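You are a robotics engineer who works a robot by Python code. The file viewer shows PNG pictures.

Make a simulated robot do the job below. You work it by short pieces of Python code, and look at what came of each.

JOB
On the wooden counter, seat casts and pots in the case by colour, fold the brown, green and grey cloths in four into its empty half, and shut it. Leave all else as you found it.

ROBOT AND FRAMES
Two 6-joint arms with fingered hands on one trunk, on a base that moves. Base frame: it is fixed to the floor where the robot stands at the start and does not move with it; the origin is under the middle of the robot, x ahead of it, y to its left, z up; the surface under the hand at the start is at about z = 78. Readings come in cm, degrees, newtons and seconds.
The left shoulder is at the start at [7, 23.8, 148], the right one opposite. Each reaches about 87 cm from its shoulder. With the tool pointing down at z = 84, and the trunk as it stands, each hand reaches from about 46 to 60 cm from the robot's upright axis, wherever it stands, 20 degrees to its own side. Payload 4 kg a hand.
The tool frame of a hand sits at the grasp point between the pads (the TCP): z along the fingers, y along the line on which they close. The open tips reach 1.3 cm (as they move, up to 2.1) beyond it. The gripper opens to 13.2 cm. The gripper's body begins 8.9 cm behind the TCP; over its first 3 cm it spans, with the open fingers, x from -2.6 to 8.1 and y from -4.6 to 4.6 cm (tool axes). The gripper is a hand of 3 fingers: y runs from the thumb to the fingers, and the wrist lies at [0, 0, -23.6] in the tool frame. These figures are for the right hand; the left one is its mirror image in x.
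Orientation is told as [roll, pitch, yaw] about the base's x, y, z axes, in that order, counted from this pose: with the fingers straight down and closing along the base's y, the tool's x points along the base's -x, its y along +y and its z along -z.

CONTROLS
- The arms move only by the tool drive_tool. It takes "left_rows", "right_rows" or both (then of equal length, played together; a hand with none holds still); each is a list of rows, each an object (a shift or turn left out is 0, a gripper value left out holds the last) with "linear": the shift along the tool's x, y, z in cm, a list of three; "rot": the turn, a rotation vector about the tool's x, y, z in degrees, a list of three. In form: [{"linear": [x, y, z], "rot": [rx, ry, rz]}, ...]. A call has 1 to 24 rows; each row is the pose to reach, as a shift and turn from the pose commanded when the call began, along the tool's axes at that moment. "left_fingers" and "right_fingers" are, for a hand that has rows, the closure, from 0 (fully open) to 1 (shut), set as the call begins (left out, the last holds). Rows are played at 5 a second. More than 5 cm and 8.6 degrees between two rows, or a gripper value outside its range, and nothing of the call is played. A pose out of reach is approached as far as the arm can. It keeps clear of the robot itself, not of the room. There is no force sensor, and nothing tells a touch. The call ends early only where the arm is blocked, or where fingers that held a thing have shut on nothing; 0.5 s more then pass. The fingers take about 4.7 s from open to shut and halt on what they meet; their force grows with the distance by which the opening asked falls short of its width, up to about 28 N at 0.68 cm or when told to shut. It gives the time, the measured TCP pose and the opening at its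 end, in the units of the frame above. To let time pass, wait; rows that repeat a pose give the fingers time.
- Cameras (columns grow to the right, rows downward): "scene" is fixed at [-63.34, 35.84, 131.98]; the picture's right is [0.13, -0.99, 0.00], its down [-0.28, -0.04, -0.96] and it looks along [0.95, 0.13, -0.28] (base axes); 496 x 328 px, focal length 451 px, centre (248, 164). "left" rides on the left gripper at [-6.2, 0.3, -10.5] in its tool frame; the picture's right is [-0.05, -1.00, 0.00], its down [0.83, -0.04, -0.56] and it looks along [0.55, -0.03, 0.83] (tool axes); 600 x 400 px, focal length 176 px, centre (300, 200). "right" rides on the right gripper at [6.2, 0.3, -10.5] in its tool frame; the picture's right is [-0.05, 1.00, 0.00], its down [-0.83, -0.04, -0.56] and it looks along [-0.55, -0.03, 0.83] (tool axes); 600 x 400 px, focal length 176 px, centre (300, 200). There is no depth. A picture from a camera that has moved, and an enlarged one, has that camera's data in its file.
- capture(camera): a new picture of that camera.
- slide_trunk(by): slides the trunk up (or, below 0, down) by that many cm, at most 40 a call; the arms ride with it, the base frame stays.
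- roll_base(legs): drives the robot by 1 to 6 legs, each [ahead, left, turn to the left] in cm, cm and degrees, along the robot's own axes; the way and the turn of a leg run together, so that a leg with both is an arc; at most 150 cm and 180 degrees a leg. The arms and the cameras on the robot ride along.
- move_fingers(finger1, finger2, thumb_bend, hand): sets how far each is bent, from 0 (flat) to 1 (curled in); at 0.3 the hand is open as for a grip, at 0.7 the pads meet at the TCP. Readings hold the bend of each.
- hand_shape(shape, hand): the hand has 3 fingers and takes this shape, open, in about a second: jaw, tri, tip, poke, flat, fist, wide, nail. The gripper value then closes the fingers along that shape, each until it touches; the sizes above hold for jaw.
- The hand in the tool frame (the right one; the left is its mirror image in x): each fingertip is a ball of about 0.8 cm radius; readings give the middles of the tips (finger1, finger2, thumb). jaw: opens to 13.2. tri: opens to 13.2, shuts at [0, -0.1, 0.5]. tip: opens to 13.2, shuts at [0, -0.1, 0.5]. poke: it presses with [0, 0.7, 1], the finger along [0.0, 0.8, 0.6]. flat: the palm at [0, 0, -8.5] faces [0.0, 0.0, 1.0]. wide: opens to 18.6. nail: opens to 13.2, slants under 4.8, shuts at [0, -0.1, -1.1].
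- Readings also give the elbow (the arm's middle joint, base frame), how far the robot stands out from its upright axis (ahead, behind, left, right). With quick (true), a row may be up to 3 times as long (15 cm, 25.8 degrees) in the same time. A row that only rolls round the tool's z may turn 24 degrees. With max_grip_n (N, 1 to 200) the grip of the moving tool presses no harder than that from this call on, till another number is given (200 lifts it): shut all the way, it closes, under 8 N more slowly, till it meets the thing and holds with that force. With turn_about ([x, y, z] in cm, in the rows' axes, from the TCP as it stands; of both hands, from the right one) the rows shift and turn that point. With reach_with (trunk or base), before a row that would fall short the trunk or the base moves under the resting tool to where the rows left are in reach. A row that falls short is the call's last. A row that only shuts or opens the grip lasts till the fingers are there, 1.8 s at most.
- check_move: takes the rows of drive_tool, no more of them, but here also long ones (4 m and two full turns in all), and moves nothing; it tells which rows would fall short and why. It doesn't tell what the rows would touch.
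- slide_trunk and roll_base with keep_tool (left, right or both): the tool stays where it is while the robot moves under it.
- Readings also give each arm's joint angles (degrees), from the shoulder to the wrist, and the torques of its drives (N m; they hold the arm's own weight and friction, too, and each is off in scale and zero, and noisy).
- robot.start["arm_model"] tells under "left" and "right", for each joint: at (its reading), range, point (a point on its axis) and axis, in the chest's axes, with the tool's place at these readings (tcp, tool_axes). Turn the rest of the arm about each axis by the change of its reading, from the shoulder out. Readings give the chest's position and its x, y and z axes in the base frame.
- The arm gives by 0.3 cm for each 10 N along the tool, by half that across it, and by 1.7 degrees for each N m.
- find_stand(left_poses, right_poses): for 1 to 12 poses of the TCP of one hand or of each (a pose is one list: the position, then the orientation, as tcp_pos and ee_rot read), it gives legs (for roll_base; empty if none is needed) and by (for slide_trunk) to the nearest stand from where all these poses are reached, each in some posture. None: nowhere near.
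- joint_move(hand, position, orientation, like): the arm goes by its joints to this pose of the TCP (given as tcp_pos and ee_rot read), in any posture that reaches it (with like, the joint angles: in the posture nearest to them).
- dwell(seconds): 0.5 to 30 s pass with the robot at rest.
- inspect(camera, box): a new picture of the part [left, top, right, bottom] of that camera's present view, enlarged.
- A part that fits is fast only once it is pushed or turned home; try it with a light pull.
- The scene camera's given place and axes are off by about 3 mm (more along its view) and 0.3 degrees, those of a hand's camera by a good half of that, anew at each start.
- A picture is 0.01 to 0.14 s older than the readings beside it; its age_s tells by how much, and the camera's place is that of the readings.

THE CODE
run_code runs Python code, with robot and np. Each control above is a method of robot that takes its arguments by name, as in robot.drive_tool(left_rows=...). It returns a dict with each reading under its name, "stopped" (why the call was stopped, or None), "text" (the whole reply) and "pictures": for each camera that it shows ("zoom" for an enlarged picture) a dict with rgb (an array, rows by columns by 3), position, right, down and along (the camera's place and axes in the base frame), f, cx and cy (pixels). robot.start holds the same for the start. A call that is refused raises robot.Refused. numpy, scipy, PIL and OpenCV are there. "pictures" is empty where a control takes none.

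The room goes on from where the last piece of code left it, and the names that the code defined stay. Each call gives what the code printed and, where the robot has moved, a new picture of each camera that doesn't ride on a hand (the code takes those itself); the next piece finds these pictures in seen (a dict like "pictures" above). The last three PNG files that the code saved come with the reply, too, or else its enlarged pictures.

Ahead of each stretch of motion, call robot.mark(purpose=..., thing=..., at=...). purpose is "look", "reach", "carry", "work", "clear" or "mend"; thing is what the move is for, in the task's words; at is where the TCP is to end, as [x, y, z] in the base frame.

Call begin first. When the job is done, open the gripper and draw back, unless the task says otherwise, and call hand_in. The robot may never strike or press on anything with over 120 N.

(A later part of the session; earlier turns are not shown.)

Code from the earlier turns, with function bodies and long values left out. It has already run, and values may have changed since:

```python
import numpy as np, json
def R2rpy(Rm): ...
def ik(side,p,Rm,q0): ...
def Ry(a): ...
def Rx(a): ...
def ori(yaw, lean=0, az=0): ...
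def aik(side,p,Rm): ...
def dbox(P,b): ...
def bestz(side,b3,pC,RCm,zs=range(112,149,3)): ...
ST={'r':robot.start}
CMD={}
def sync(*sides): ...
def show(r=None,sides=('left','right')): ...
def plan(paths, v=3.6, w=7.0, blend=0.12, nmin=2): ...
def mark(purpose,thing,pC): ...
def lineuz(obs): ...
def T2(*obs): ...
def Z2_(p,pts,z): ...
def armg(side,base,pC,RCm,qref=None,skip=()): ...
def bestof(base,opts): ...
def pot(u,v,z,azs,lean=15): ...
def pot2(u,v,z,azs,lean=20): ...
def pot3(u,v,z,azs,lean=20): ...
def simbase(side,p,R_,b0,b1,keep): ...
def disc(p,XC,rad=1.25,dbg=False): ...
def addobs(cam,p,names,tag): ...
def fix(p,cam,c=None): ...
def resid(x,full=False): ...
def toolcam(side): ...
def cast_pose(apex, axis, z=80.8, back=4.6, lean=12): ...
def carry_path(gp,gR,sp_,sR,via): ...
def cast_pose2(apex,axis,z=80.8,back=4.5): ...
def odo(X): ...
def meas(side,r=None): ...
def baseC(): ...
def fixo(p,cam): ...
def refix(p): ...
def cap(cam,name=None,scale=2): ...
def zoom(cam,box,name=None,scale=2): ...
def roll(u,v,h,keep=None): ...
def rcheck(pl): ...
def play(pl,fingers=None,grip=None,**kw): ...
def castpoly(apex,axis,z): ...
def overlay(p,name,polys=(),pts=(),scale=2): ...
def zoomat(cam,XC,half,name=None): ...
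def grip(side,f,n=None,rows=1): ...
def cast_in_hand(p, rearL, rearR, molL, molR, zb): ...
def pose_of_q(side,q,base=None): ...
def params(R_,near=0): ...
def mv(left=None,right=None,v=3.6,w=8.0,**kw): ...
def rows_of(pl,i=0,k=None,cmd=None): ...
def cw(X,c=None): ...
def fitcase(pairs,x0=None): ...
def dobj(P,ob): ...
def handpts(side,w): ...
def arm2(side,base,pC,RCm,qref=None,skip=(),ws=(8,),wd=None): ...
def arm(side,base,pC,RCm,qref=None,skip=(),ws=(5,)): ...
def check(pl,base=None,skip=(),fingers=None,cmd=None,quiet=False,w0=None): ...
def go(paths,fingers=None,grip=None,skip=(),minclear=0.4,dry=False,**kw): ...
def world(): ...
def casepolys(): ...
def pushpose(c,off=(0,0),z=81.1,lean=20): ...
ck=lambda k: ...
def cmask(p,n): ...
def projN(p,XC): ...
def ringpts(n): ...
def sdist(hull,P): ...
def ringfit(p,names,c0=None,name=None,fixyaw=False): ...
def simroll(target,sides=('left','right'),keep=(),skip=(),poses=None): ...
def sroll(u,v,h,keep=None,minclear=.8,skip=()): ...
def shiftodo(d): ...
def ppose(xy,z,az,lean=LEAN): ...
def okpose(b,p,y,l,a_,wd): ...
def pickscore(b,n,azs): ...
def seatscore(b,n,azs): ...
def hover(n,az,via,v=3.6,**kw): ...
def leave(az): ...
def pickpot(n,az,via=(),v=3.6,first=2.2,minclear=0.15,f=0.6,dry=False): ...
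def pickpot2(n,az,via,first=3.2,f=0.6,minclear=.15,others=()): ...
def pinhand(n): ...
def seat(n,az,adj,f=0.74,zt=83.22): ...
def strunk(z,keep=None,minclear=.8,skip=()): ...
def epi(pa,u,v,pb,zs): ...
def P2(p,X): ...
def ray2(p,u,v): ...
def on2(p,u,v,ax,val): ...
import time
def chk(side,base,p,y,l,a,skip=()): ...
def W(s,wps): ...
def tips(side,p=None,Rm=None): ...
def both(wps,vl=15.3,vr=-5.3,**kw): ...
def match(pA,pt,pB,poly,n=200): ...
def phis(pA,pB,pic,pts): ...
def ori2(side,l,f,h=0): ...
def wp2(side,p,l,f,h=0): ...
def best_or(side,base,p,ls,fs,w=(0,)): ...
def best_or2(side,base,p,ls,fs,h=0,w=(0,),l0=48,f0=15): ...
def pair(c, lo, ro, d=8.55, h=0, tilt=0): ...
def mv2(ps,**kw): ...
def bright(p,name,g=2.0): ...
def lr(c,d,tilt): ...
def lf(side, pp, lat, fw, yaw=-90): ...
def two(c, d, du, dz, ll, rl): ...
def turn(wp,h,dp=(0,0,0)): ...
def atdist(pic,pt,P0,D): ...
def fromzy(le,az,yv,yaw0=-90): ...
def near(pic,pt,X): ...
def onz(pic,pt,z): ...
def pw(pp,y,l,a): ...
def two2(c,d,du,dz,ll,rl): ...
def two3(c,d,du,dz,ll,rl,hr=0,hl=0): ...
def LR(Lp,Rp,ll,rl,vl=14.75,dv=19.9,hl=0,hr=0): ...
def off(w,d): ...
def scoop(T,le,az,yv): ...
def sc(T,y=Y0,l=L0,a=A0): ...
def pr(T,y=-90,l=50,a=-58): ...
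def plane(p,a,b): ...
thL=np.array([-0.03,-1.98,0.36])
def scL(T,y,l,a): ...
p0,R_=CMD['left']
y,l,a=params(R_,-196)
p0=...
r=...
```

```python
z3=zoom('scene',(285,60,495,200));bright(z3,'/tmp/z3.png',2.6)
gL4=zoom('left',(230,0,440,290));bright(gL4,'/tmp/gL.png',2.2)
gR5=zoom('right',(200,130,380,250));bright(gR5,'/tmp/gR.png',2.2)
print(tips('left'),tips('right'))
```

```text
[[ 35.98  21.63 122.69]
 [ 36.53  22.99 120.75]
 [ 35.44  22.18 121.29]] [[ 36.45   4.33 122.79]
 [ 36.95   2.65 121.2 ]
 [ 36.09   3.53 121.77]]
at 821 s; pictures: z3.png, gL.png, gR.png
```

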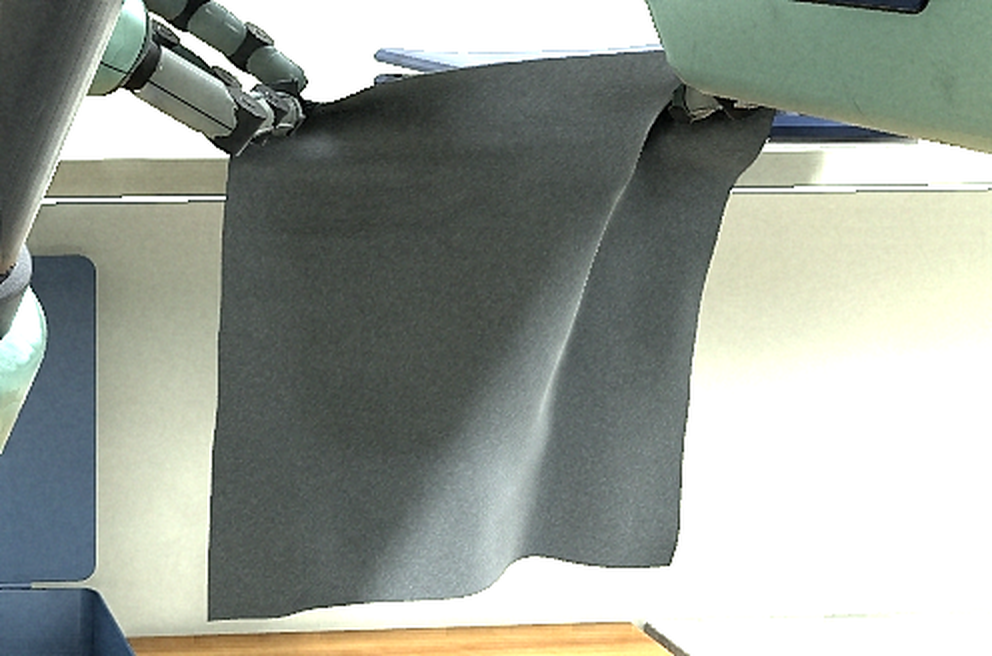

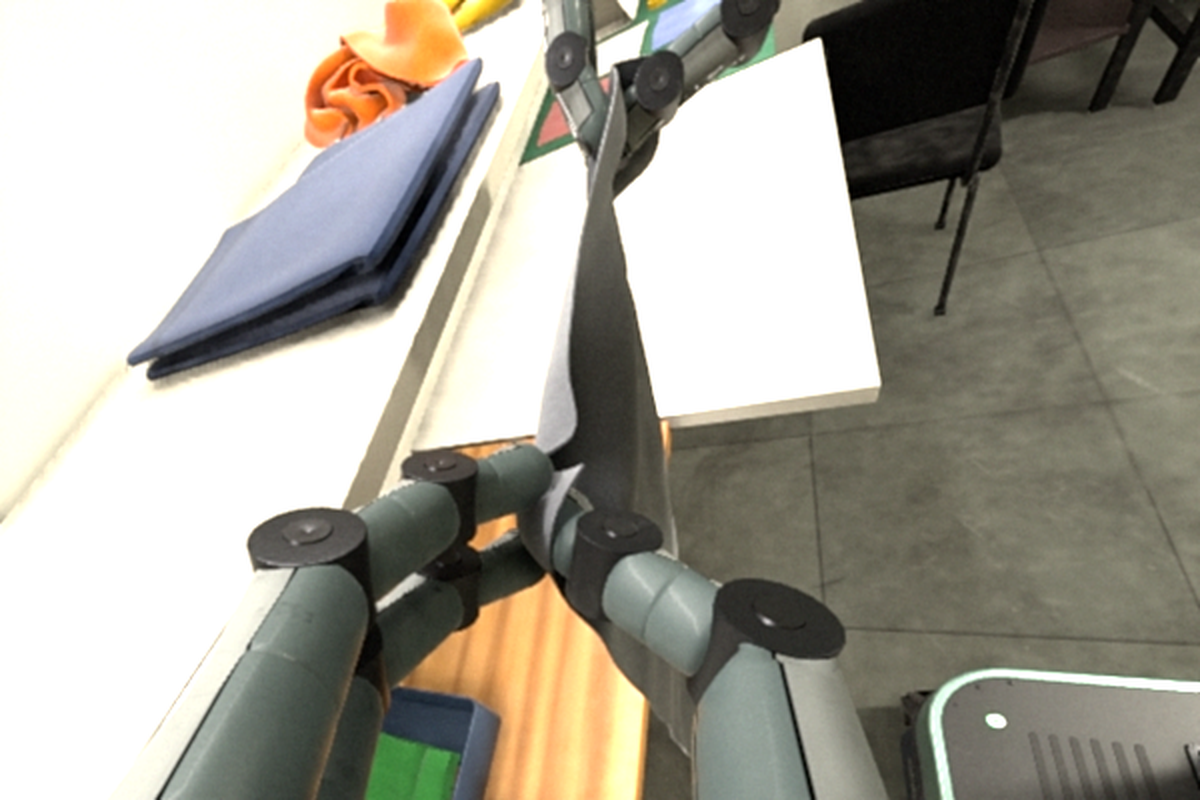

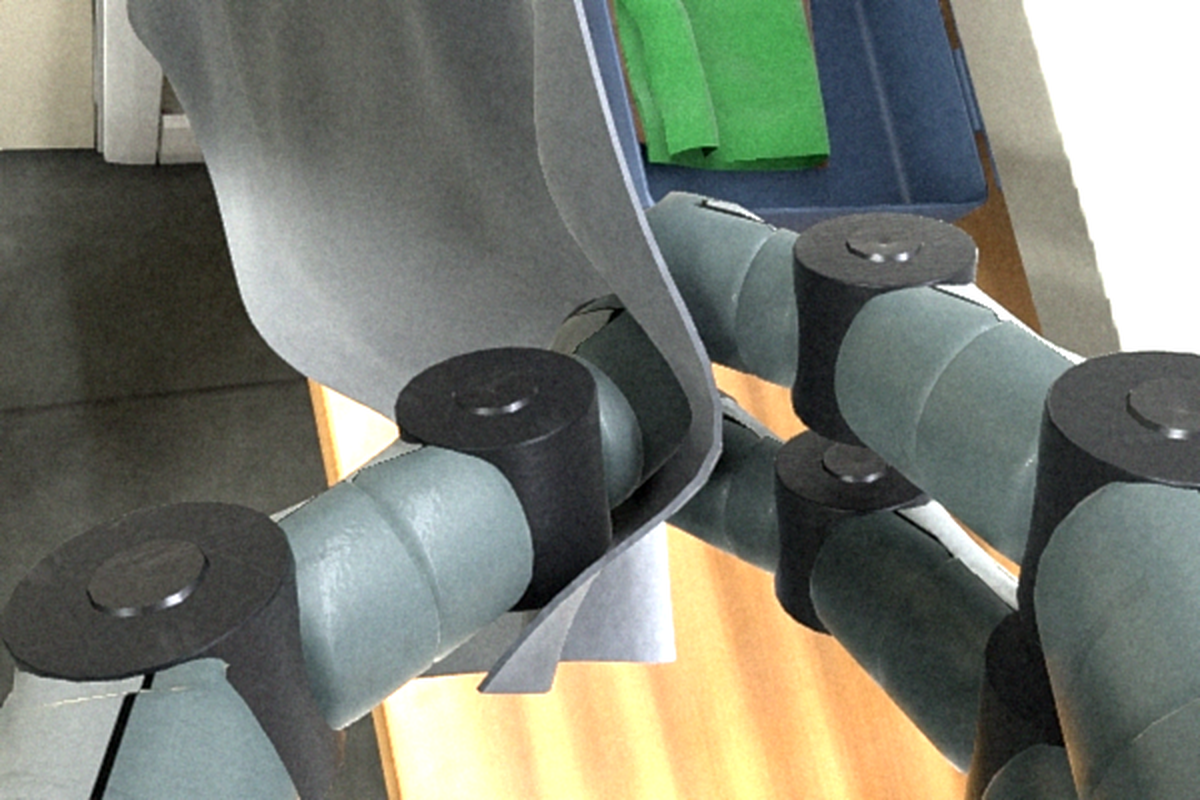

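```python
print([on2(z3,*p,0,36).round(1) for p in [(208,620),(672,565),(230,155),(775,115),(660,52),(330,103),(735,180)]])
def pin(side):
    t=tips(side);return (t[0]+t[1])/4+t[2]/2
print(pin('left'),pin('right'),np.linalg.norm(pin('left')-pin('right')))
OFFP={s:meas(s)[1].T@(pin(s)-meas(s)[0]) for s in ('left','right')};print(OFFP)
def PP(side,pp,l,f,h=0):
    R_=ori2(side,l,f,h);return wp2(side,np.array(pp,float)-R_@OFFP[side],l,f,h)
def PZ(side,pp,y,l,a): return (np.array(pp,float)-ori(y,l,a)@OFFP[side],y,l,a)
b=baseC()
for z in (122,116,110):
  for u in (32,34):
    print(z,u,[chk('left',b,*PP('left',(u,22.8,z),l,f))[1] for l,f in ((65,35),(70,45))],[chk('right',b,*PP('right',(u,3.2,z),l,f))[1] for l,f in ((30,25),(35,25),(35,35),(40,30))])
b=(-11,5,0,122.7)
for u,z in ((37.5,90),(42,87.5),(46,86.5),(52,84.5),(59,82.3)):
    print(u,z,[chk('left',b,*PP('left',(u,14.75,z),l,f,h))[1:] for l,f,h in ((65,35,0),(60,35,10),(55,30,0))])
    print('      ',[chk('right',b,*PP('right',(u,-5,z),l,f))[1:] for l,f in ((30,20),(35,25),(40,20))])
```

```text
[array([36. , 24.1, 98.2]), array([ 36. ,   2.1, 100.3]), array([ 36. ,  24.2, 119.7]), array([ 36. ,  -0.2, 121.1]), array([ 36. ,   5.3, 123.9]), array([ 36. ,  19.9, 121.9]), array([ 36. ,   1.3, 118.3])]
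[ 35.85  22.24 121.5 ] [ 36.4    3.51 121.88] 18.74679939349648
{'left': array([ 0.01, -0.86,  0.35]), 'right': array([-0.03, -0.07,  0.48])}
122 32 [29.6, 31.8] [-7.5, -2.1, 6.3, 8.3]
122 34 [31.0, 35.8] [-5.5, -0.6, 7.6, 9.0]
116 32 [34.5, 38.0] [2.2, 6.7, 14.2, 16.4]
116 34 [33.1, 36.5] [3.7, 7.8, 15.6, 16.8]
110 32 [36.0, 38.1] [4.3, 15.9, 15.7, 23.8]
110 34 [35.0, 37.0] [5.7, 16.1, 15.9, 24.8]
37.5 90 [(35.7, 11.37, ('counter', 'th0')), (29.6, 11.33, ('counter', 'th0')), (32.1, 11.56, ('counter', 'th0'))]
       [(6.2, 11.82, ('counter', 'f0')), (14.9, 11.96, ('counter', 'th0')), (14.7, 11.67, ('counter', 'f0'))]
42 87.5 [(34.5, 7.38, ('counter', 'th0')), (34.3, 7.36, ('counter', 'th0')), (32.6, 7.56, ('counter', 'th0'))]
       [(9.0, 8.0, ('counter', 'th0')), (17.1, 7.71, ('counter', 'th0')), (19.1, 8.0, ('counter', 'th0'))]
46 86.5 [(33.9, 6.22, ('counter', 'th0')), (32.4, 6.21, ('counter', 'th0')), (32.0, 6.38, ('counter', 'th0'))]
       [(12.7, 6.58, ('counter', 'th0')), (18.1, 6.32, ('counter', 'th0')), (22.1, 6.58, ('counter', 'th0'))]
52 84.5 [(31.4, 3.11, ('cright', 'f1')), (30.2, 3.28, ('cright', 'f1')), (30.0, 3.3, ('cright', 'f1'))]
       [(19.2, 4.58, ('counter', 'th0')), (22.3, 4.32, ('counter', 'th0')), (25.1, 4.58, ('counter', 'th0'))]
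Traceback (most recent call last):
  File "code427", line 15, in <module>
    print(u,z,[chk('left',b,*PP('left',(u,14.75,z),l,f,h))[1:] for l,f,h in ((65,35,0),(60,35,10),(55,30,0))])
               ~~~~~~~~~~~~~~~~~~~~~~~~~~~~~~~~~~~~~~~~~~~^^^^
TypeError: 'NoneType' object is not subscriptable
at 821 s; pictures: none, as the robot has not moved
```

```python
r=mv(left=[PP('left',(34,22.5,118),68,40),PP('left',(32.3,22.8,111.5),68,36)],right=[PP('right',(34.2,3.4,117.5),40,30),PP('right',(32.3,3.3,110.3),33,26)],v=2.4)
if r:
    time.sleep(0.7)
    z3=zoom('scene',(285,100,495,240));bright(z3,'/tmp/z3.png',2.6)
    pL=cap('left');bright(pL,'/tmp/L.png',1.8);pR=cap('right');bright(pR,'/tmp/R.png',1.8)
    print(ST['r']['left_fingertips'],ST['r']['right_fingertips'],pin('left'),pin('right'))
```

```text
left 7 rows; [] margin (31.2, 1, array([ 13.,  17.,   0., 113.,  74., -80.,  14.])) dq 12 end [  6.  17.   0. 100.  85. -80. -18.]
right 7 rows; [] margin (10.8, 7, array([   6.,   -3.,    0.,  121.,   30., -100.,    4.])) dq 6 end [   6.   -3.    0.  121.   30. -100.    4.]
t 822.8 stopped None base [-16.5  13.   -0.  143.5]
  left [ 32.82  22.93 112.03] z [ 0.22 -0.93 -0.3 ] y [ 0.81 -0.    0.59] w 0.0 q [5.8, 16.1, 0.0, 101.0, 84.8, -80.0, -17.3] err [-0.1  -0.19 -0.08]
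  right [ 32.03   3.15 110.66] z [ 0.37  0.55 -0.75] y [ 0.9  -0.    0.44] w 0.0 q [5.2, -3.1, 0.0, 121.9, 30.9, -100.0, 4.7] err [-0.15  0.09 -0.05]
[[-1.2, -0.36, 0.31], [1.16, -0.39, 0.28], [0.05, -1.22, 0.27]] [[1.15, 0.24, 0.48], [-1.21, 0.26, 0.6], [-0.03, -0.39, 0.43]] [ 32.24  22.68 111.46] [ 32.16   3.39 110.25]
at 823 s; pictures: scene, z3.png, L.png, R.png
```

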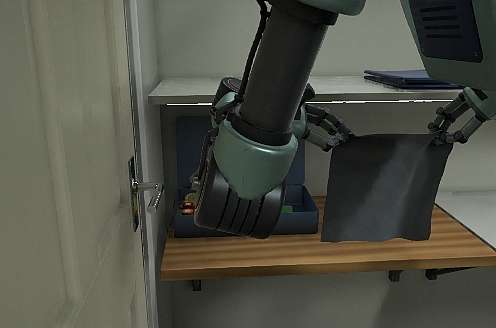

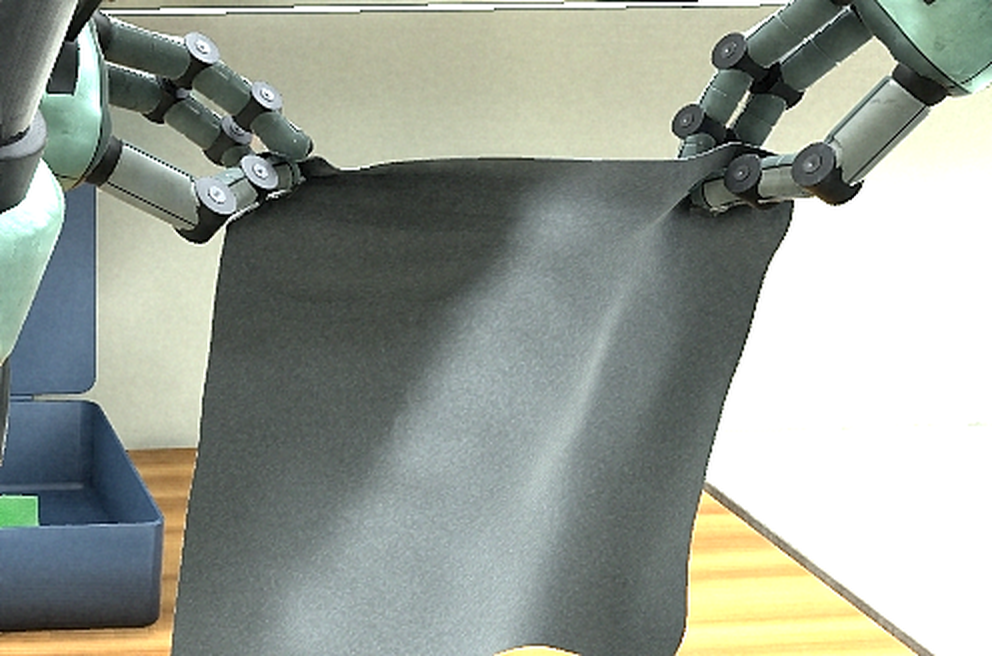

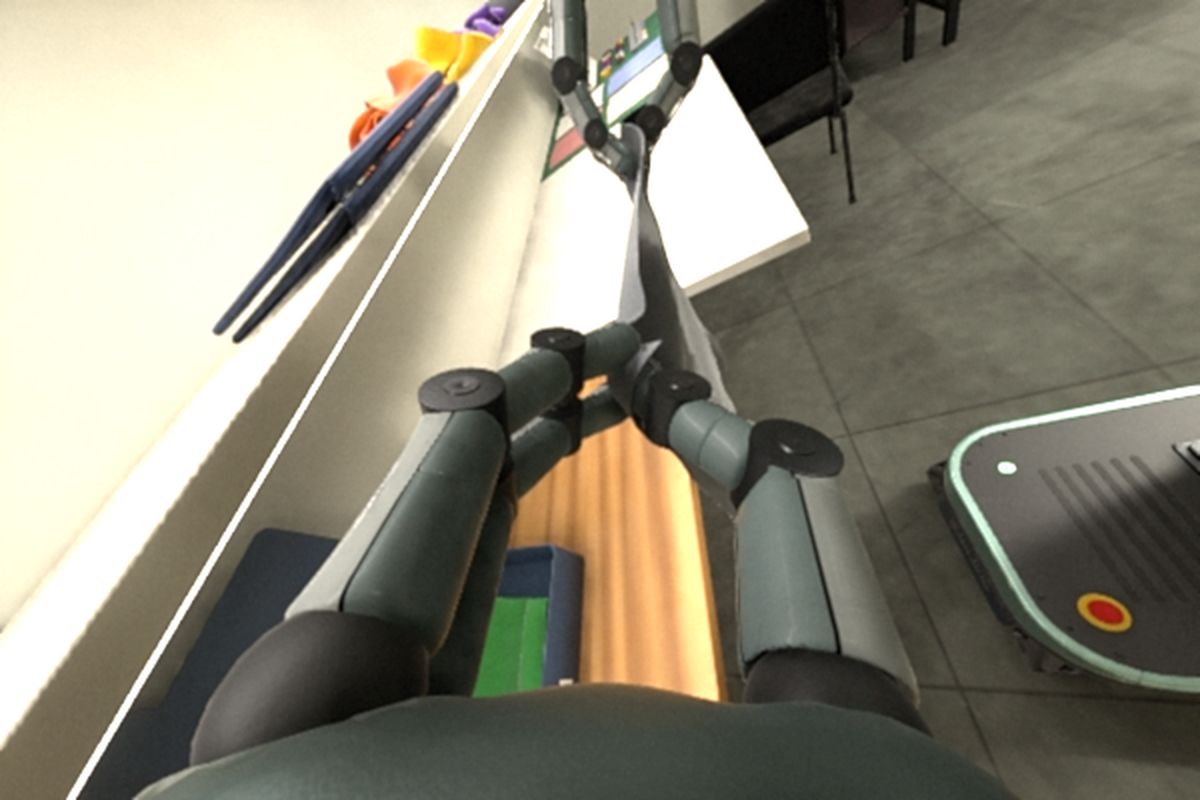

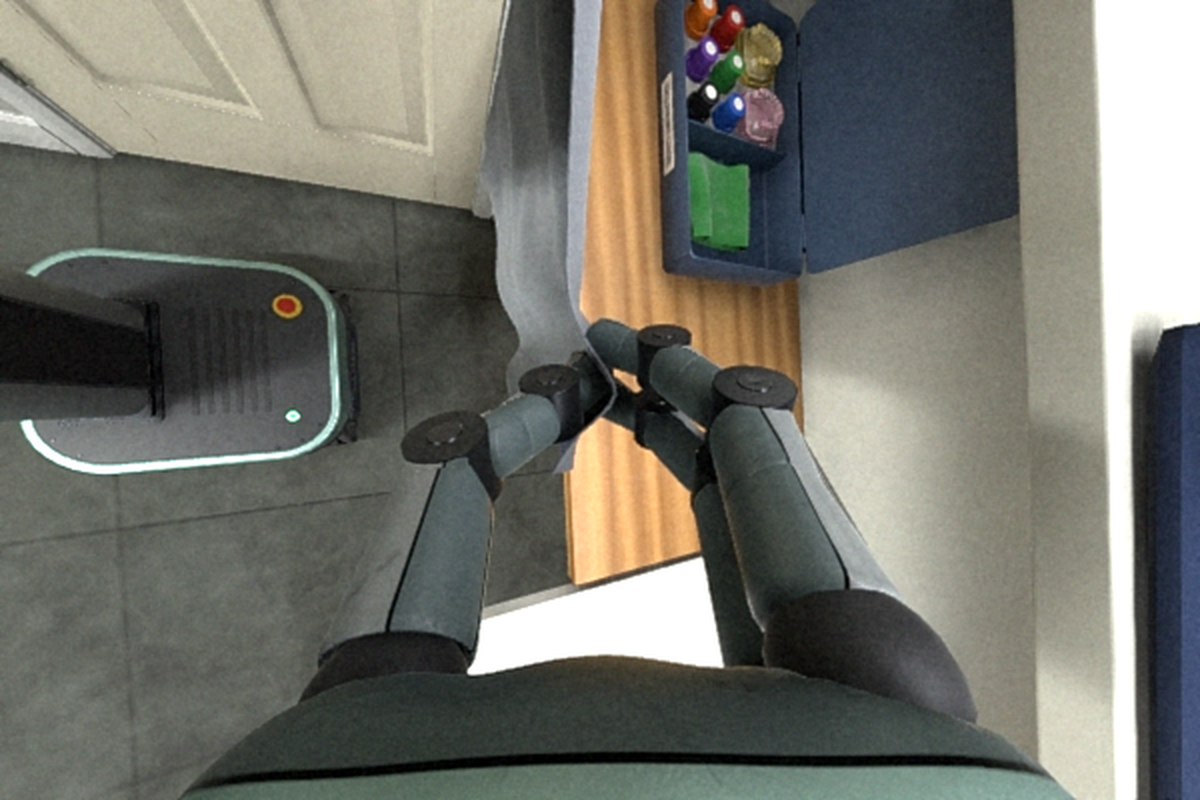

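```python
def ck2(side,b,wp,w=0.3):
    o=arm2(side,b,wp[0],ori(*wp[1:]),ws=(w,))
    if o is None: return None
    k=min(o[2],key=lambda n:o[2][n][0]);return (o[1],k,*o[2][k])
for bu in (-11,-9,-7):
    b=(bu,5,0,122.7);print('base',bu)
    for u,z in ((59.5,82.0),):
        for l,f,h in ((60,35,0),(55,35,10),(55,35,20),(50,35,10),(50,25,10),(45,30,0),(60,40,20)):
            print('  ',l,f,h,ck2('left',b,PP('left',(u,14.3,z),l,f,h)))
        print('   R',[ck2('right',b,PP('right',(u-1.3,-5,z),l,f)) for l,f in ((33,26),(33,10),(40,20))])
    print('   near',ck2('left',b,PP('left',(41.4,14.3,80.2),60,43)),ck2('right',b,PP('right',(42.5,-5,80.2),35,43)))
print(on2(seen['scene'] if False else cap('scene'),2*321,2*241,0,32),on2(cap('scene'),2*430,2*239,0,32))
```

```text
base -11
   60 35 0 None
   55 35 10 (24.9, 'cright', 0.73, 'f1')
   55 35 20 (24.9, 'cright', 0.56, 'f1')
   50 35 10 (25.6, 'cright', 1.09, 'f1')
   50 25 10 (23.5, 'cright', 0.64, 'f1')
   45 30 0 (19.3, 'cright', 1.55, 'f1')
   60 40 20 (26.1, 'cright', 0.46, 'f1')
   R [(22.1, 'counter', 2.79, 'th0'), (12.2, 'counter', 2.74, 'f0'), (24.2, 'counter', 2.85, 'f0')]
   near (32.9, 'counter', 1.27, 'th0') (17.2, 'counter', 0.77, 'th0')
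base -9
   60 35 0 (-1.8, 'cfront', -0.24, 'palm')
   55 35 10 (27.2, 'cright', 0.73, 'f1')
   55 35 20 (25.1, 'cright', 0.56, 'f1')
   50 35 10 (25.7, 'cright', 1.09, 'f1')
   50 25 10 (26.0, 'cright', 0.64, 'f1')
   45 30 0 (25.8, 'cright', 1.55, 'f1')
   60 40 20 (26.3, 'cright', 0.46, 'f1')
   R [(22.0, 'counter', 2.79, 'th0'), (22.2, 'counter', 2.74, 'f0'), (24.7, 'counter', 2.85, 'f0')]
   near (33.5, 'counter', 1.27, 'th0') (17.1, 'counter', 0.77, 'th0')
base -7
   60 35 0 (17.2, 'cfront', -0.24, 'palm')
   55 35 10 (27.4, 'cright', 0.73, 'f1')
   55 35 20 (24.6, 'cright', 0.56, 'f1')
   50 35 10 (25.9, 'cright', 1.09, 'f1')
   50 25 10 (26.2, 'cright', 0.64, 'f1')
   45 30 0 (26.0, 'cright', 1.55, 'f1')
   60 40 20 (26.5, 'cright', 0.46, 'f1')
   R [(22.0, 'counter', 2.79, 'th0'), (22.1, 'counter', 2.74, 'f0'), (24.8, 'counter', 2.85, 'f0')]
   near (34.2, 'counter', 1.27, 'th0') (17.1, 'counter', 0.77, 'th0')
[32.   26.3  88.71] [32.    2.1  88.14]
at 823 s; pictures: none, as the robot has not moved
```

```python
b=(-11,3.3,0,122.7)
for ve in (15.3,16):
    print([ck2('left',b,w,4.6) for w in [((38.2,ve-.45,76.6),64,90,-18),((40.3,ve-1.25,76.6),62,90,-16),((39.6,ve-1.3,78.8),54,90,-36)]])
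mark('work','grey cloth',(59.5,13.4,82))
r=sroll(-11,3.3,0)
if r: r=strunk(122.7)
if r:
    z3=zoom('scene',(300,170,496,328));bright(z3,'/tmp/z3.png',2.4)
    pL=cap('left');bright(pL,'/tmp/L.png',1.6);pR=cap('right');bright(pR,'/tmp/R.png',1.6)
    print(pin('left'),pin('right'))
```

```text
[(2.8, 'counter', 1.97, 'f0'), (-1.4, 'counter', 0.47, 'f0'), (20.6, 'counter', 0.09, 'f0')]
[(5.0, 'counter', 1.97, 'f0'), (0.7, 'counter', 0.47, 'f0'), (22.8, 'counter', 0.09, 'f0')]
base move left [('shelf', 6.02, 'f2', np.float64(1.0)), ('led', 6.69, 'f2', np.float64(1.0)), ('lwall', 10.79, 'elbow', np.float64(0.0))] margin 35.1 end [ 38.41  13.39 112.11]
base move right [('shelf', 7.47, 'f2', np.float64(1.0)), ('led', 8.17, 'f2', np.float64(1.0)), ('navy', 10.37, 'f2', np.float64(1.0))] margin 10.9 end [ 37.68  -6.67 110.71]
t 825.1 stopped None base [-11.    3.1  -0.  143.5]
  left [ 38.38  12.99 112.13] z [ 0.22 -0.93 -0.3 ] y [0.81 0.   0.59] w 0.0 q [5.9, 16.1, 0.0, 101.0, 85.0, -79.9, -17.3] err [0. 0. 0.]
  right [ 37.55  -6.73 110.7 ] z [ 0.37  0.55 -0.75] y [ 0.9  -0.    0.44] w 0.0 q [5.3, -3.0, 0.0, 122.0, 30.9, -100.1, 4.8] err [0. 0. 0.]
base move left [('shelf', 6.04, 'f2', np.float64(0.0)), ('led', 6.71, 'f2', np.float64(0.0)), ('counter', 12.11, 'f0', np.float64(1.0))] margin 35.0 end [38.38 12.99 91.34]
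base move right [('shelf', 7.6, 'f2', np.float64(0.0)), ('led', 8.3, 'f2', np.float64(0.0)), ('navy', 10.5, 'f2', np.float64(0.0))] margin 10.7 end [37.55 -6.73 89.91]
t 828.5 stopped None base [-11.1   3.3   0.  122.7]
  left [38.3  13.06 91.46] z [ 0.22 -0.93 -0.3 ] y [0.81 0.   0.59] w 0.0 q [6.1, 15.9, 0.0, 101.0, 84.7, -80.0, -17.1] err [0. 0. 0.]
  right [37.46 -6.56 90.07] z [ 0.37  0.55 -0.75] y [ 0.9  -0.    0.44] w 0.0 q [5.5, -3.1, 0.0, 121.9, 30.7, -100.2, 4.8] err [0. 0. 0.]
[37.81 12.8  90.92] [37.59 -6.32 89.66]
at 829 s; pictures: scene, z3.png, L.png, R.png
```

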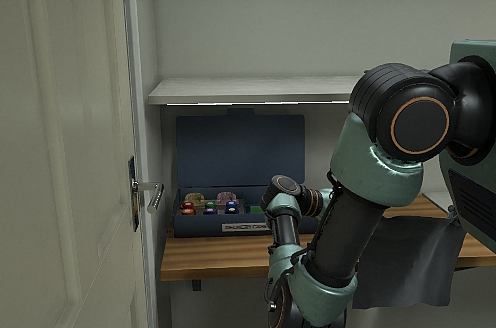

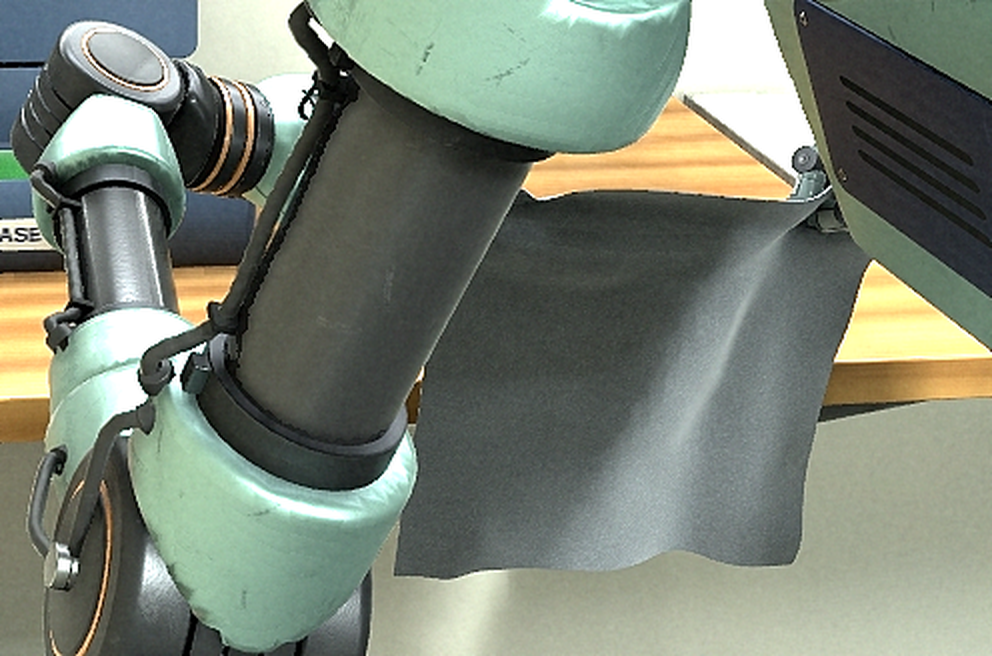

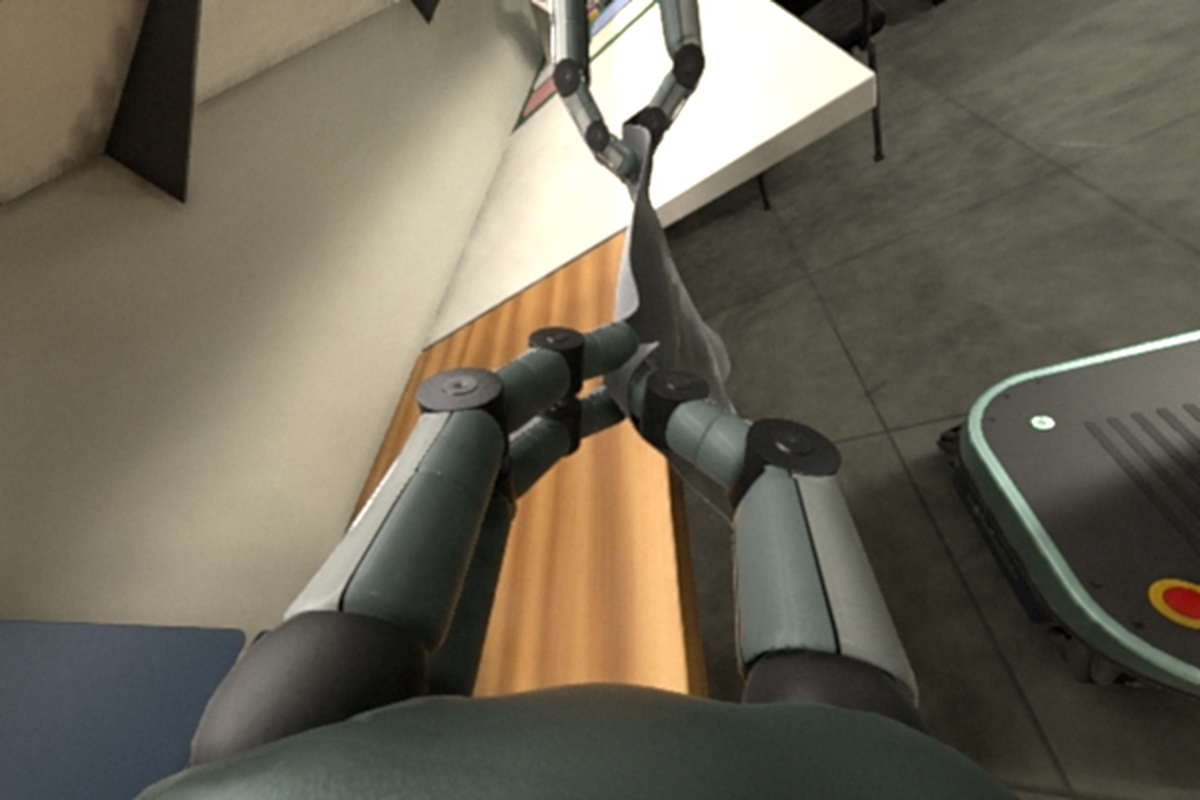

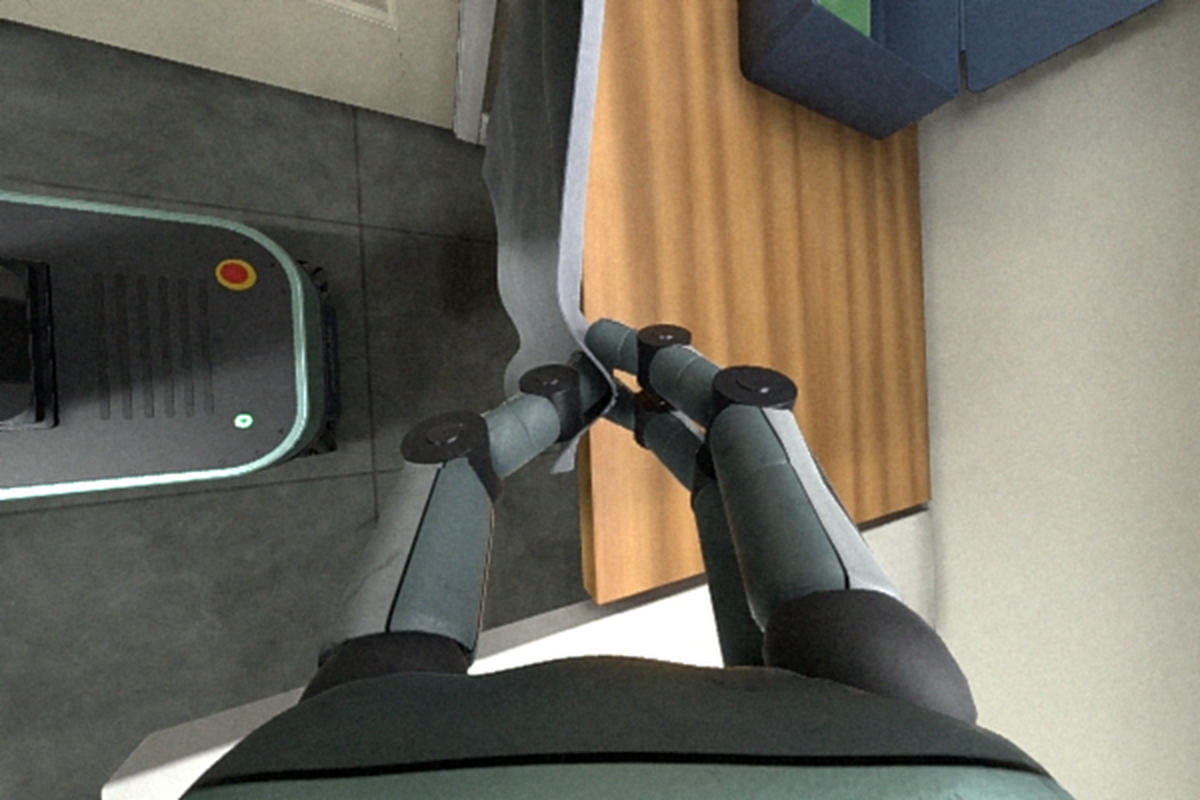

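```python
VL=13.4;DV=18.75
def FP(L,R,ll,rl,vl=None,dv=None):
    vl=VL if vl is None else vl;dv=DV if dv is None else dv
    return [PP('left',(L[0],vl,L[1]),*ll),PP('right',(R[0],vl-dv,R[1]),*rl)]
r=mv2([FP((41.5,88.8),(41.4,88.2),(65,32,0),(35,24,0),vl=13.1),FP((46,86.5),(45.7,86.1),(62,28,3),(35,22,0)),FP((51.5,84.6),(51.1,84.3),(58,26,7),(35,20,0))],v=2.0)
if r:
    time.sleep(0.4)
    z3=zoom('scene',(300,170,496,328));bright(z3,'/tmp/z3.png',2.4)
    pL=cap('left');bright(pL,'/tmp/L.png',1.6);pR=cap('right');bright(pR,'/tmp/R.png',1.6)
    print(pin('left'),pin('right'))
```

```text
left 9 rows; [] margin (30.6, 9, array([ 27.,   8.,   0.,  70.,  65., -76., -15.])) dq 4 end [ 27.   8.   0.  70.  65. -76. -15.]
right 9 rows; [] margin (10.8, 1, array([   6.,   -3.,    0.,  120.,   31., -100.,    4.])) dq 6 end [ 28.  -2.   0.  80.  33. -88.  -1.]
t 830.8 stopped None base [-11.    3.3   0.  122.7]
  left [52.17 13.83 84.98] z [ 0.33 -0.82 -0.47] y [0.89 0.11 0.44] w 0.0 q [26.4, 7.7, 0.0, 70.1, 65.8, -76.3, -14.5] err [ 0.03  0.06 -0.17]
  right [51.05 -5.56 84.56] z [ 0.28  0.57 -0.77] y [0.94 0.   0.34] w 0.0 q [28.0, -1.9, 0.0, 80.4, 33.1, -88.6, -0.8] err [ 0.03  0.04 -0.15]
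[51.66 13.49 84.49] [51.13 -5.31 84.15]
at 832 s; pictures: scene, z3.png, L.png, R.png
```

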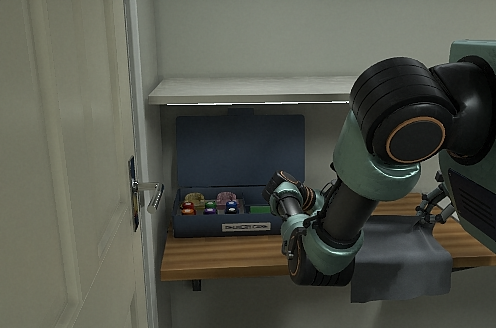

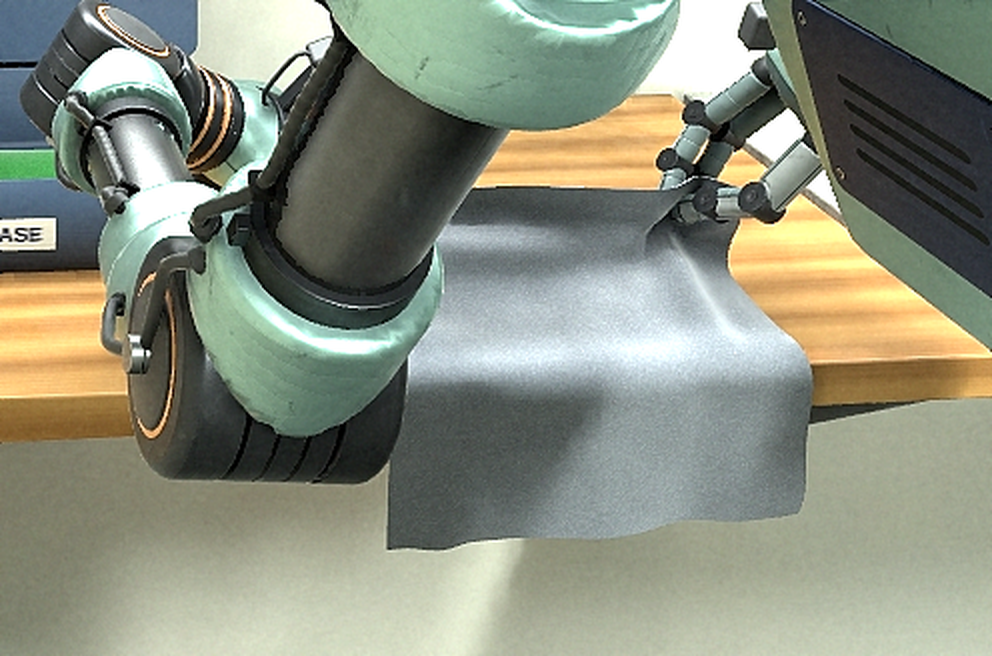

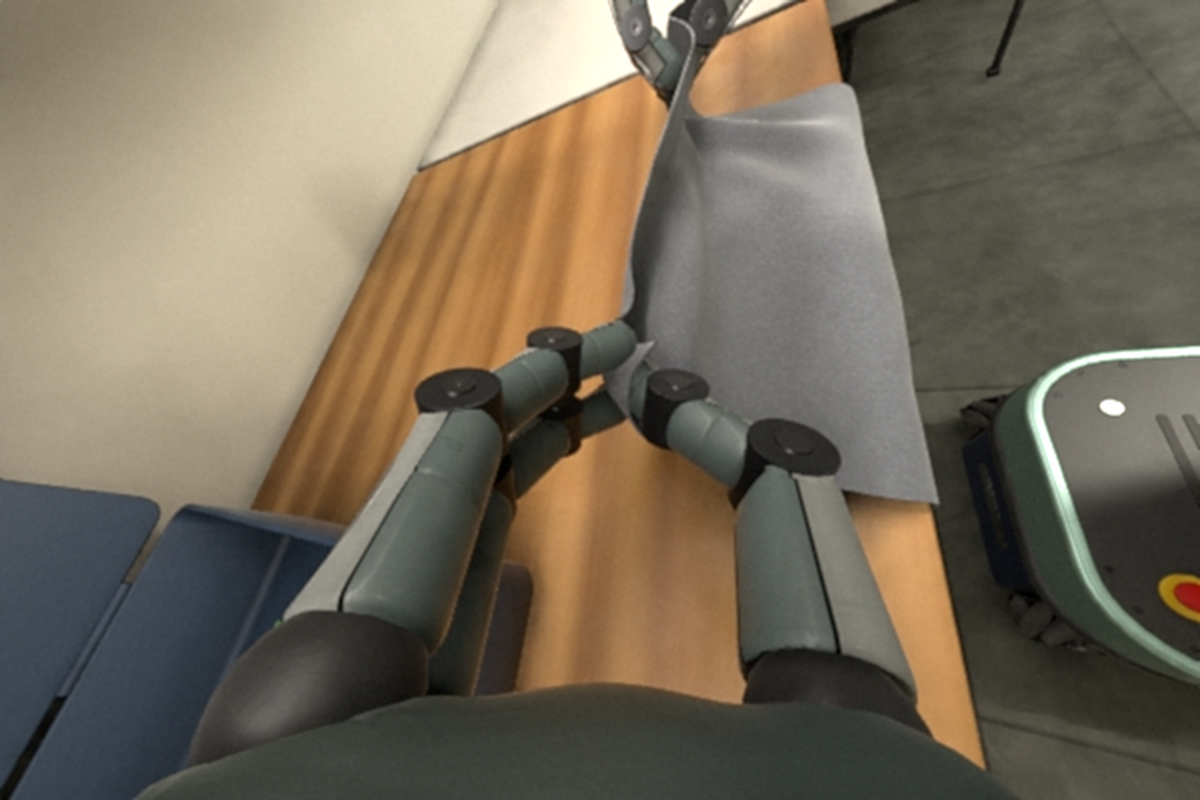

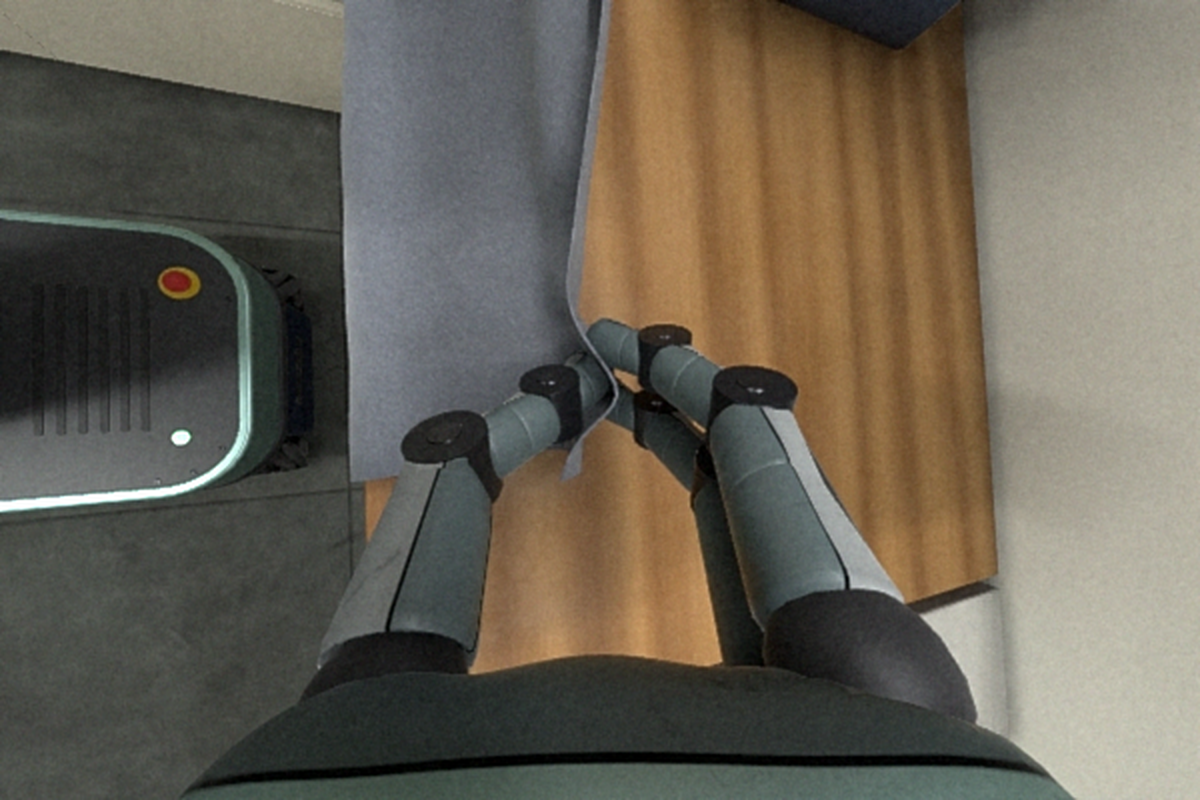

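```python
print([on2(z3,*p,0,41.3).round(1) for p in [(387,548),(600,538),(800,513),(812,385),(405,385)]])
print([on2(pL,*p,2,78.2).round(1) for p in [(937,502),(845,492),(848,85),(780,103)]],[on2(pR,*p,2,78.2).round(1) for p in [(352,481),(395,477)]])
print([on2(z3,*p,0,41.6).round(1) for p in [(900,363),(900,398),(60,397),(60,440)]])
```

```text
[array([41.3, 15.7, 67. ]), array([41.3,  2.6, 66.9]), array([41.3, -9.9, 68. ]), array([41.3, -9.5, 76.7]), array([41.3, 15.3, 77.9])]
[array([41.7, 16. , 78.2]), array([44.4, 15.9, 78.2]), array([41.8, -9. , 78.2]), array([45.5, -9.6, 78.2])] [array([41.9, -9.2, 78.2]), array([43.5, -9.1, 78.2])]
[array([ 41.6, -15. ,  77.7]), array([ 41.6, -15.3,  75.4]), array([41.6, 35.6, 77.9]), array([41.6, 35.5, 75.1])]
at 832 s; pictures: none, as the robot has not moved
```

```python
r=mv2([FP((56.5,83.1),(55.7,83.0),(54,26,9),(35,20,0)),FP((60.8,82.1),(59.6,82.1),(49,28,10),(35,20,0))],v=1.9)
if r:
    time.sleep(0.4)
    z3=zoom('scene',(320,190,470,290));bright(z3,'/tmp/z3.png',2.2)
    pL=cap('left');bright(pL,'/tmp/L.png',1.6);pR=cap('right');bright(pR,'/tmp/R.png',1.6)
    print(pin('left'),pin('right'))
```

```text
left 7 rows; [('cfront', 1.48, 'palm', 7), ('cright', 1.49, 'palm', 7)] margin (21.0, 7, array([ 43.,   3.,   0.,  43.,  54., -64., -20.])) dq 6 end [ 43.   3.   0.  43.  54. -64. -20.]
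right 7 rows; [('counter', 2.97, 'f0', 7)] margin (19.9, 1, array([ 29.,  -2.,   0.,  79.,  33., -88.,  -1.])) dq 8 end [ 47.  -1.   0.  44.  35. -74. -10.]
t 834.2 stopped None base [-10.9   3.3   0.  122.7]
  left [61.37 13.75 82.6 ] z [ 0.43 -0.69 -0.58] y [0.87 0.15 0.47] w 0.0 q [42.5, 3.1, 0.0, 44.3, 54.6, -63.9, -19.9] err [-0.02 -0.02 -0.11]
  right [59.53 -5.61 82.32] z [ 0.28  0.57 -0.77] y [0.94 0.   0.34] w 0.0 q [46.6, -1.3, 0.0, 45.0, 35.3, -74.4, -10.2] err [ 0.01 -0.01 -0.19]
[60.91 13.41 82.06] [59.61 -5.36 81.91]
at 835 s; pictures: scene, z3.png, L.png, R.png
```

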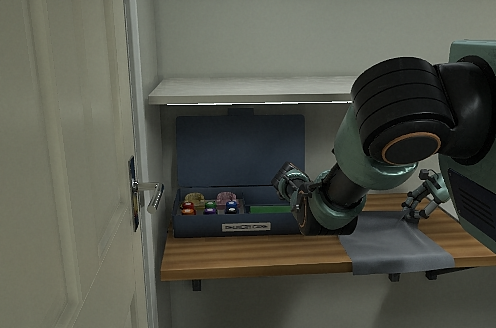

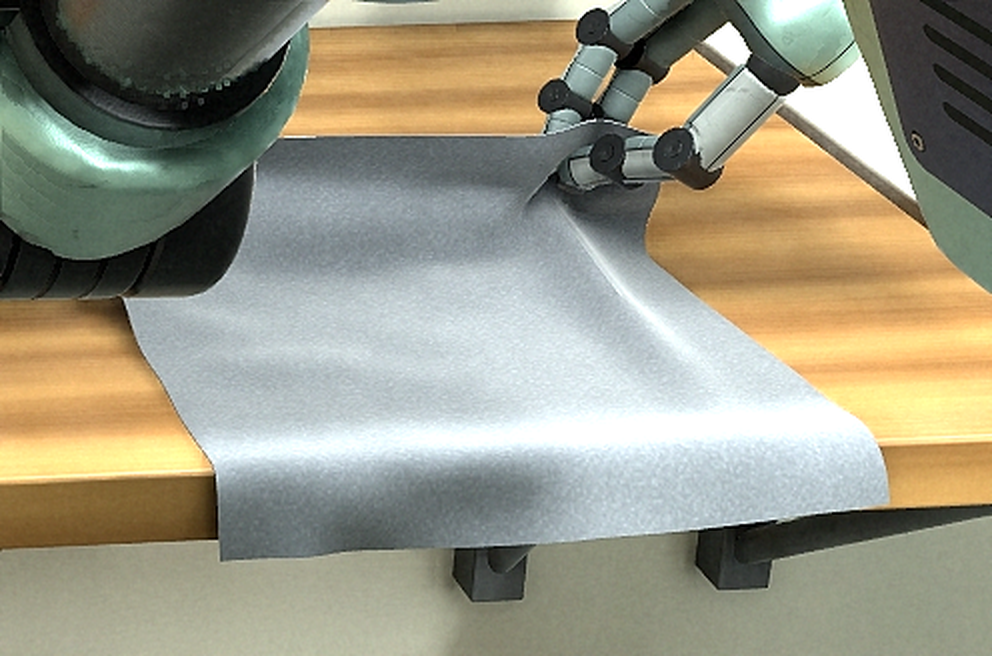

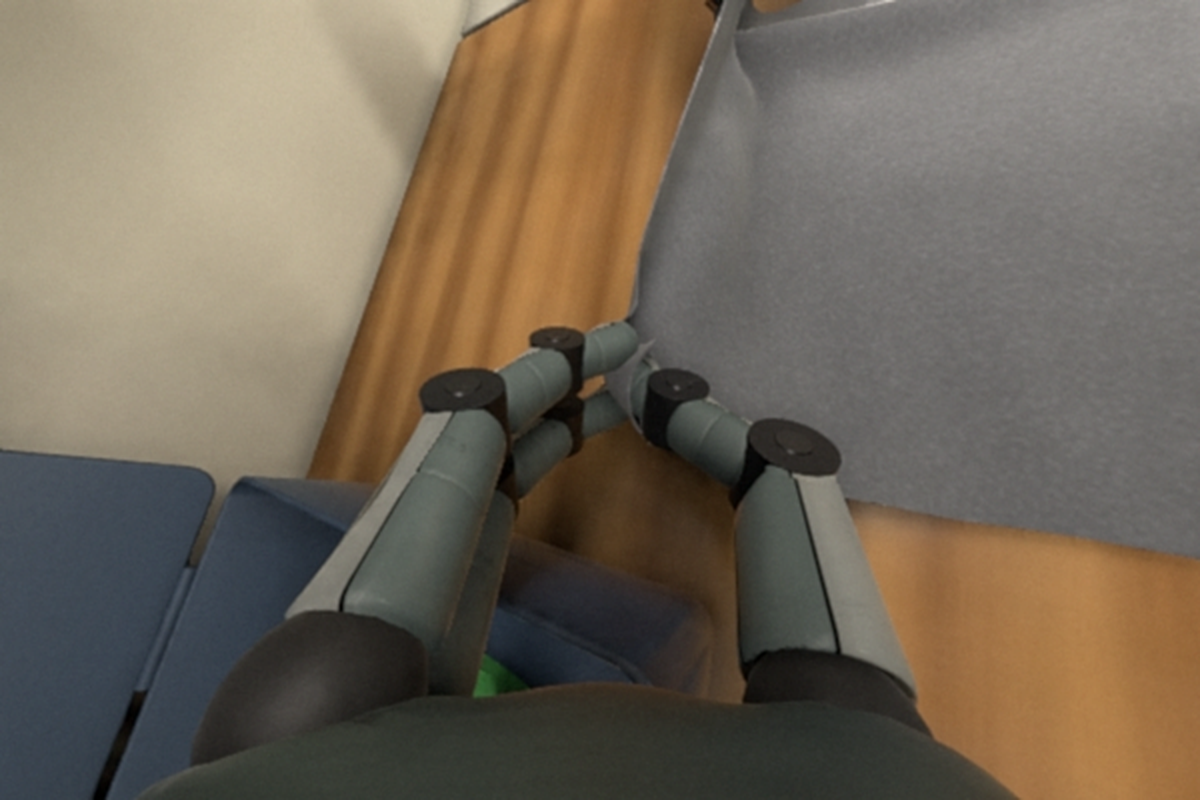

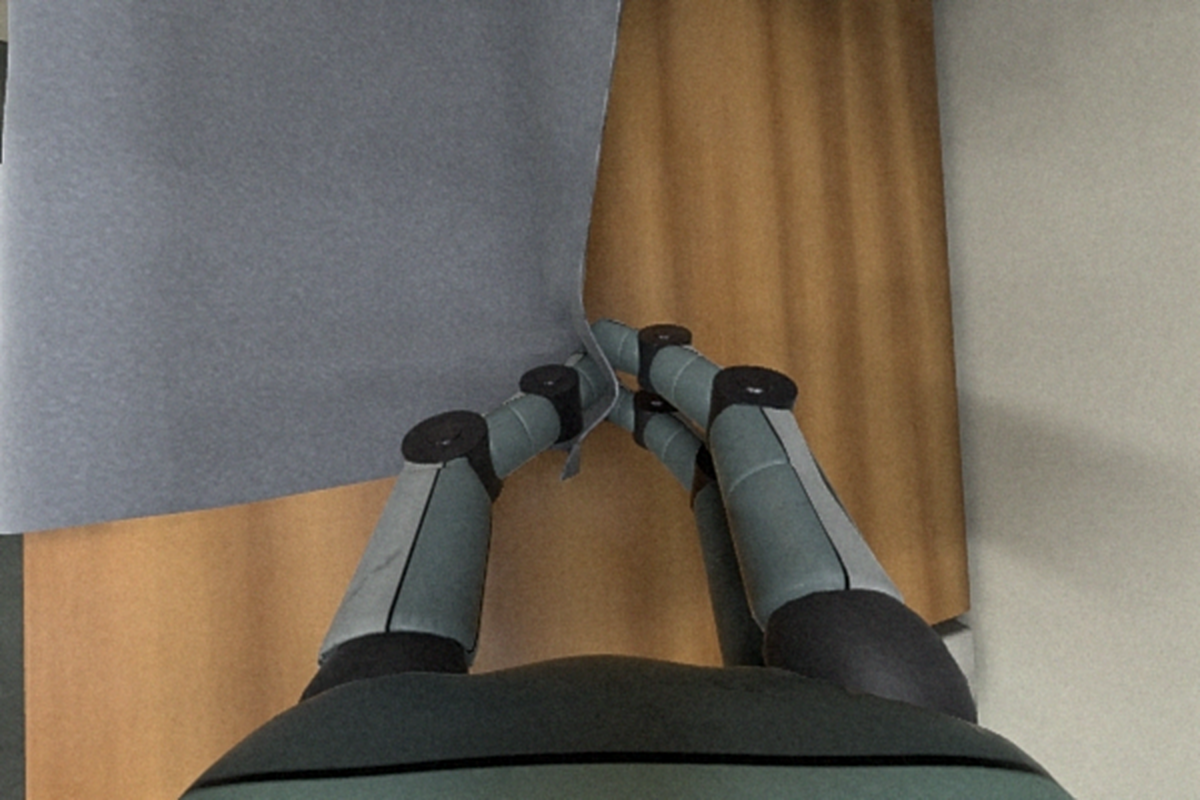

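```python
print([on2(z3,*p,0,41.3).round(1) for p in [(220,560),(550,545),(889,503),(870,432),(216,470)]])
print('left edge',[on2(pL,*p,2,78.15).round(1) for p in [(850,499),(1000,525),(1195,556)]],[on2(z3,*p,2,78.15).round(1) for p in [(125,300),(170,400),(210,458)]])
print('right edge',[on2(pR,*p,2,78.15).round(1) for p in [(25,533),(200,509),(390,478)]],[on2(z3,*p,2,78.15).round(1) for p in [(648,255),(760,342),(860,420)]])
```

```text
[array([41.3, 15.5, 74.4]), array([41.3,  2.9, 74.4]), array([ 41.3, -10.2,  75.6]), array([41.3, -9.1, 78.6]), array([41.3, 15.9, 78.2])]
left edge [array([53.7, 16.1, 78.2]), array([50.2, 16.1, 78.2]), array([46.8, 16. , 78.2])] [array([55.8, 15.3, 78.2]), array([46.9, 16. , 78.2]), array([42.3, 15.8, 78.2])]
right edge [array([42.6, -9.5, 78.2]), array([46.7, -9.3, 78.2]), array([52.3, -8.8, 78.2])] [array([58.1, -8.2, 78.2]), array([49.7, -9.1, 78.2]), array([43.1, -9.7, 78.2])]
at 835 s; pictures: none, as the robot has not moved
```

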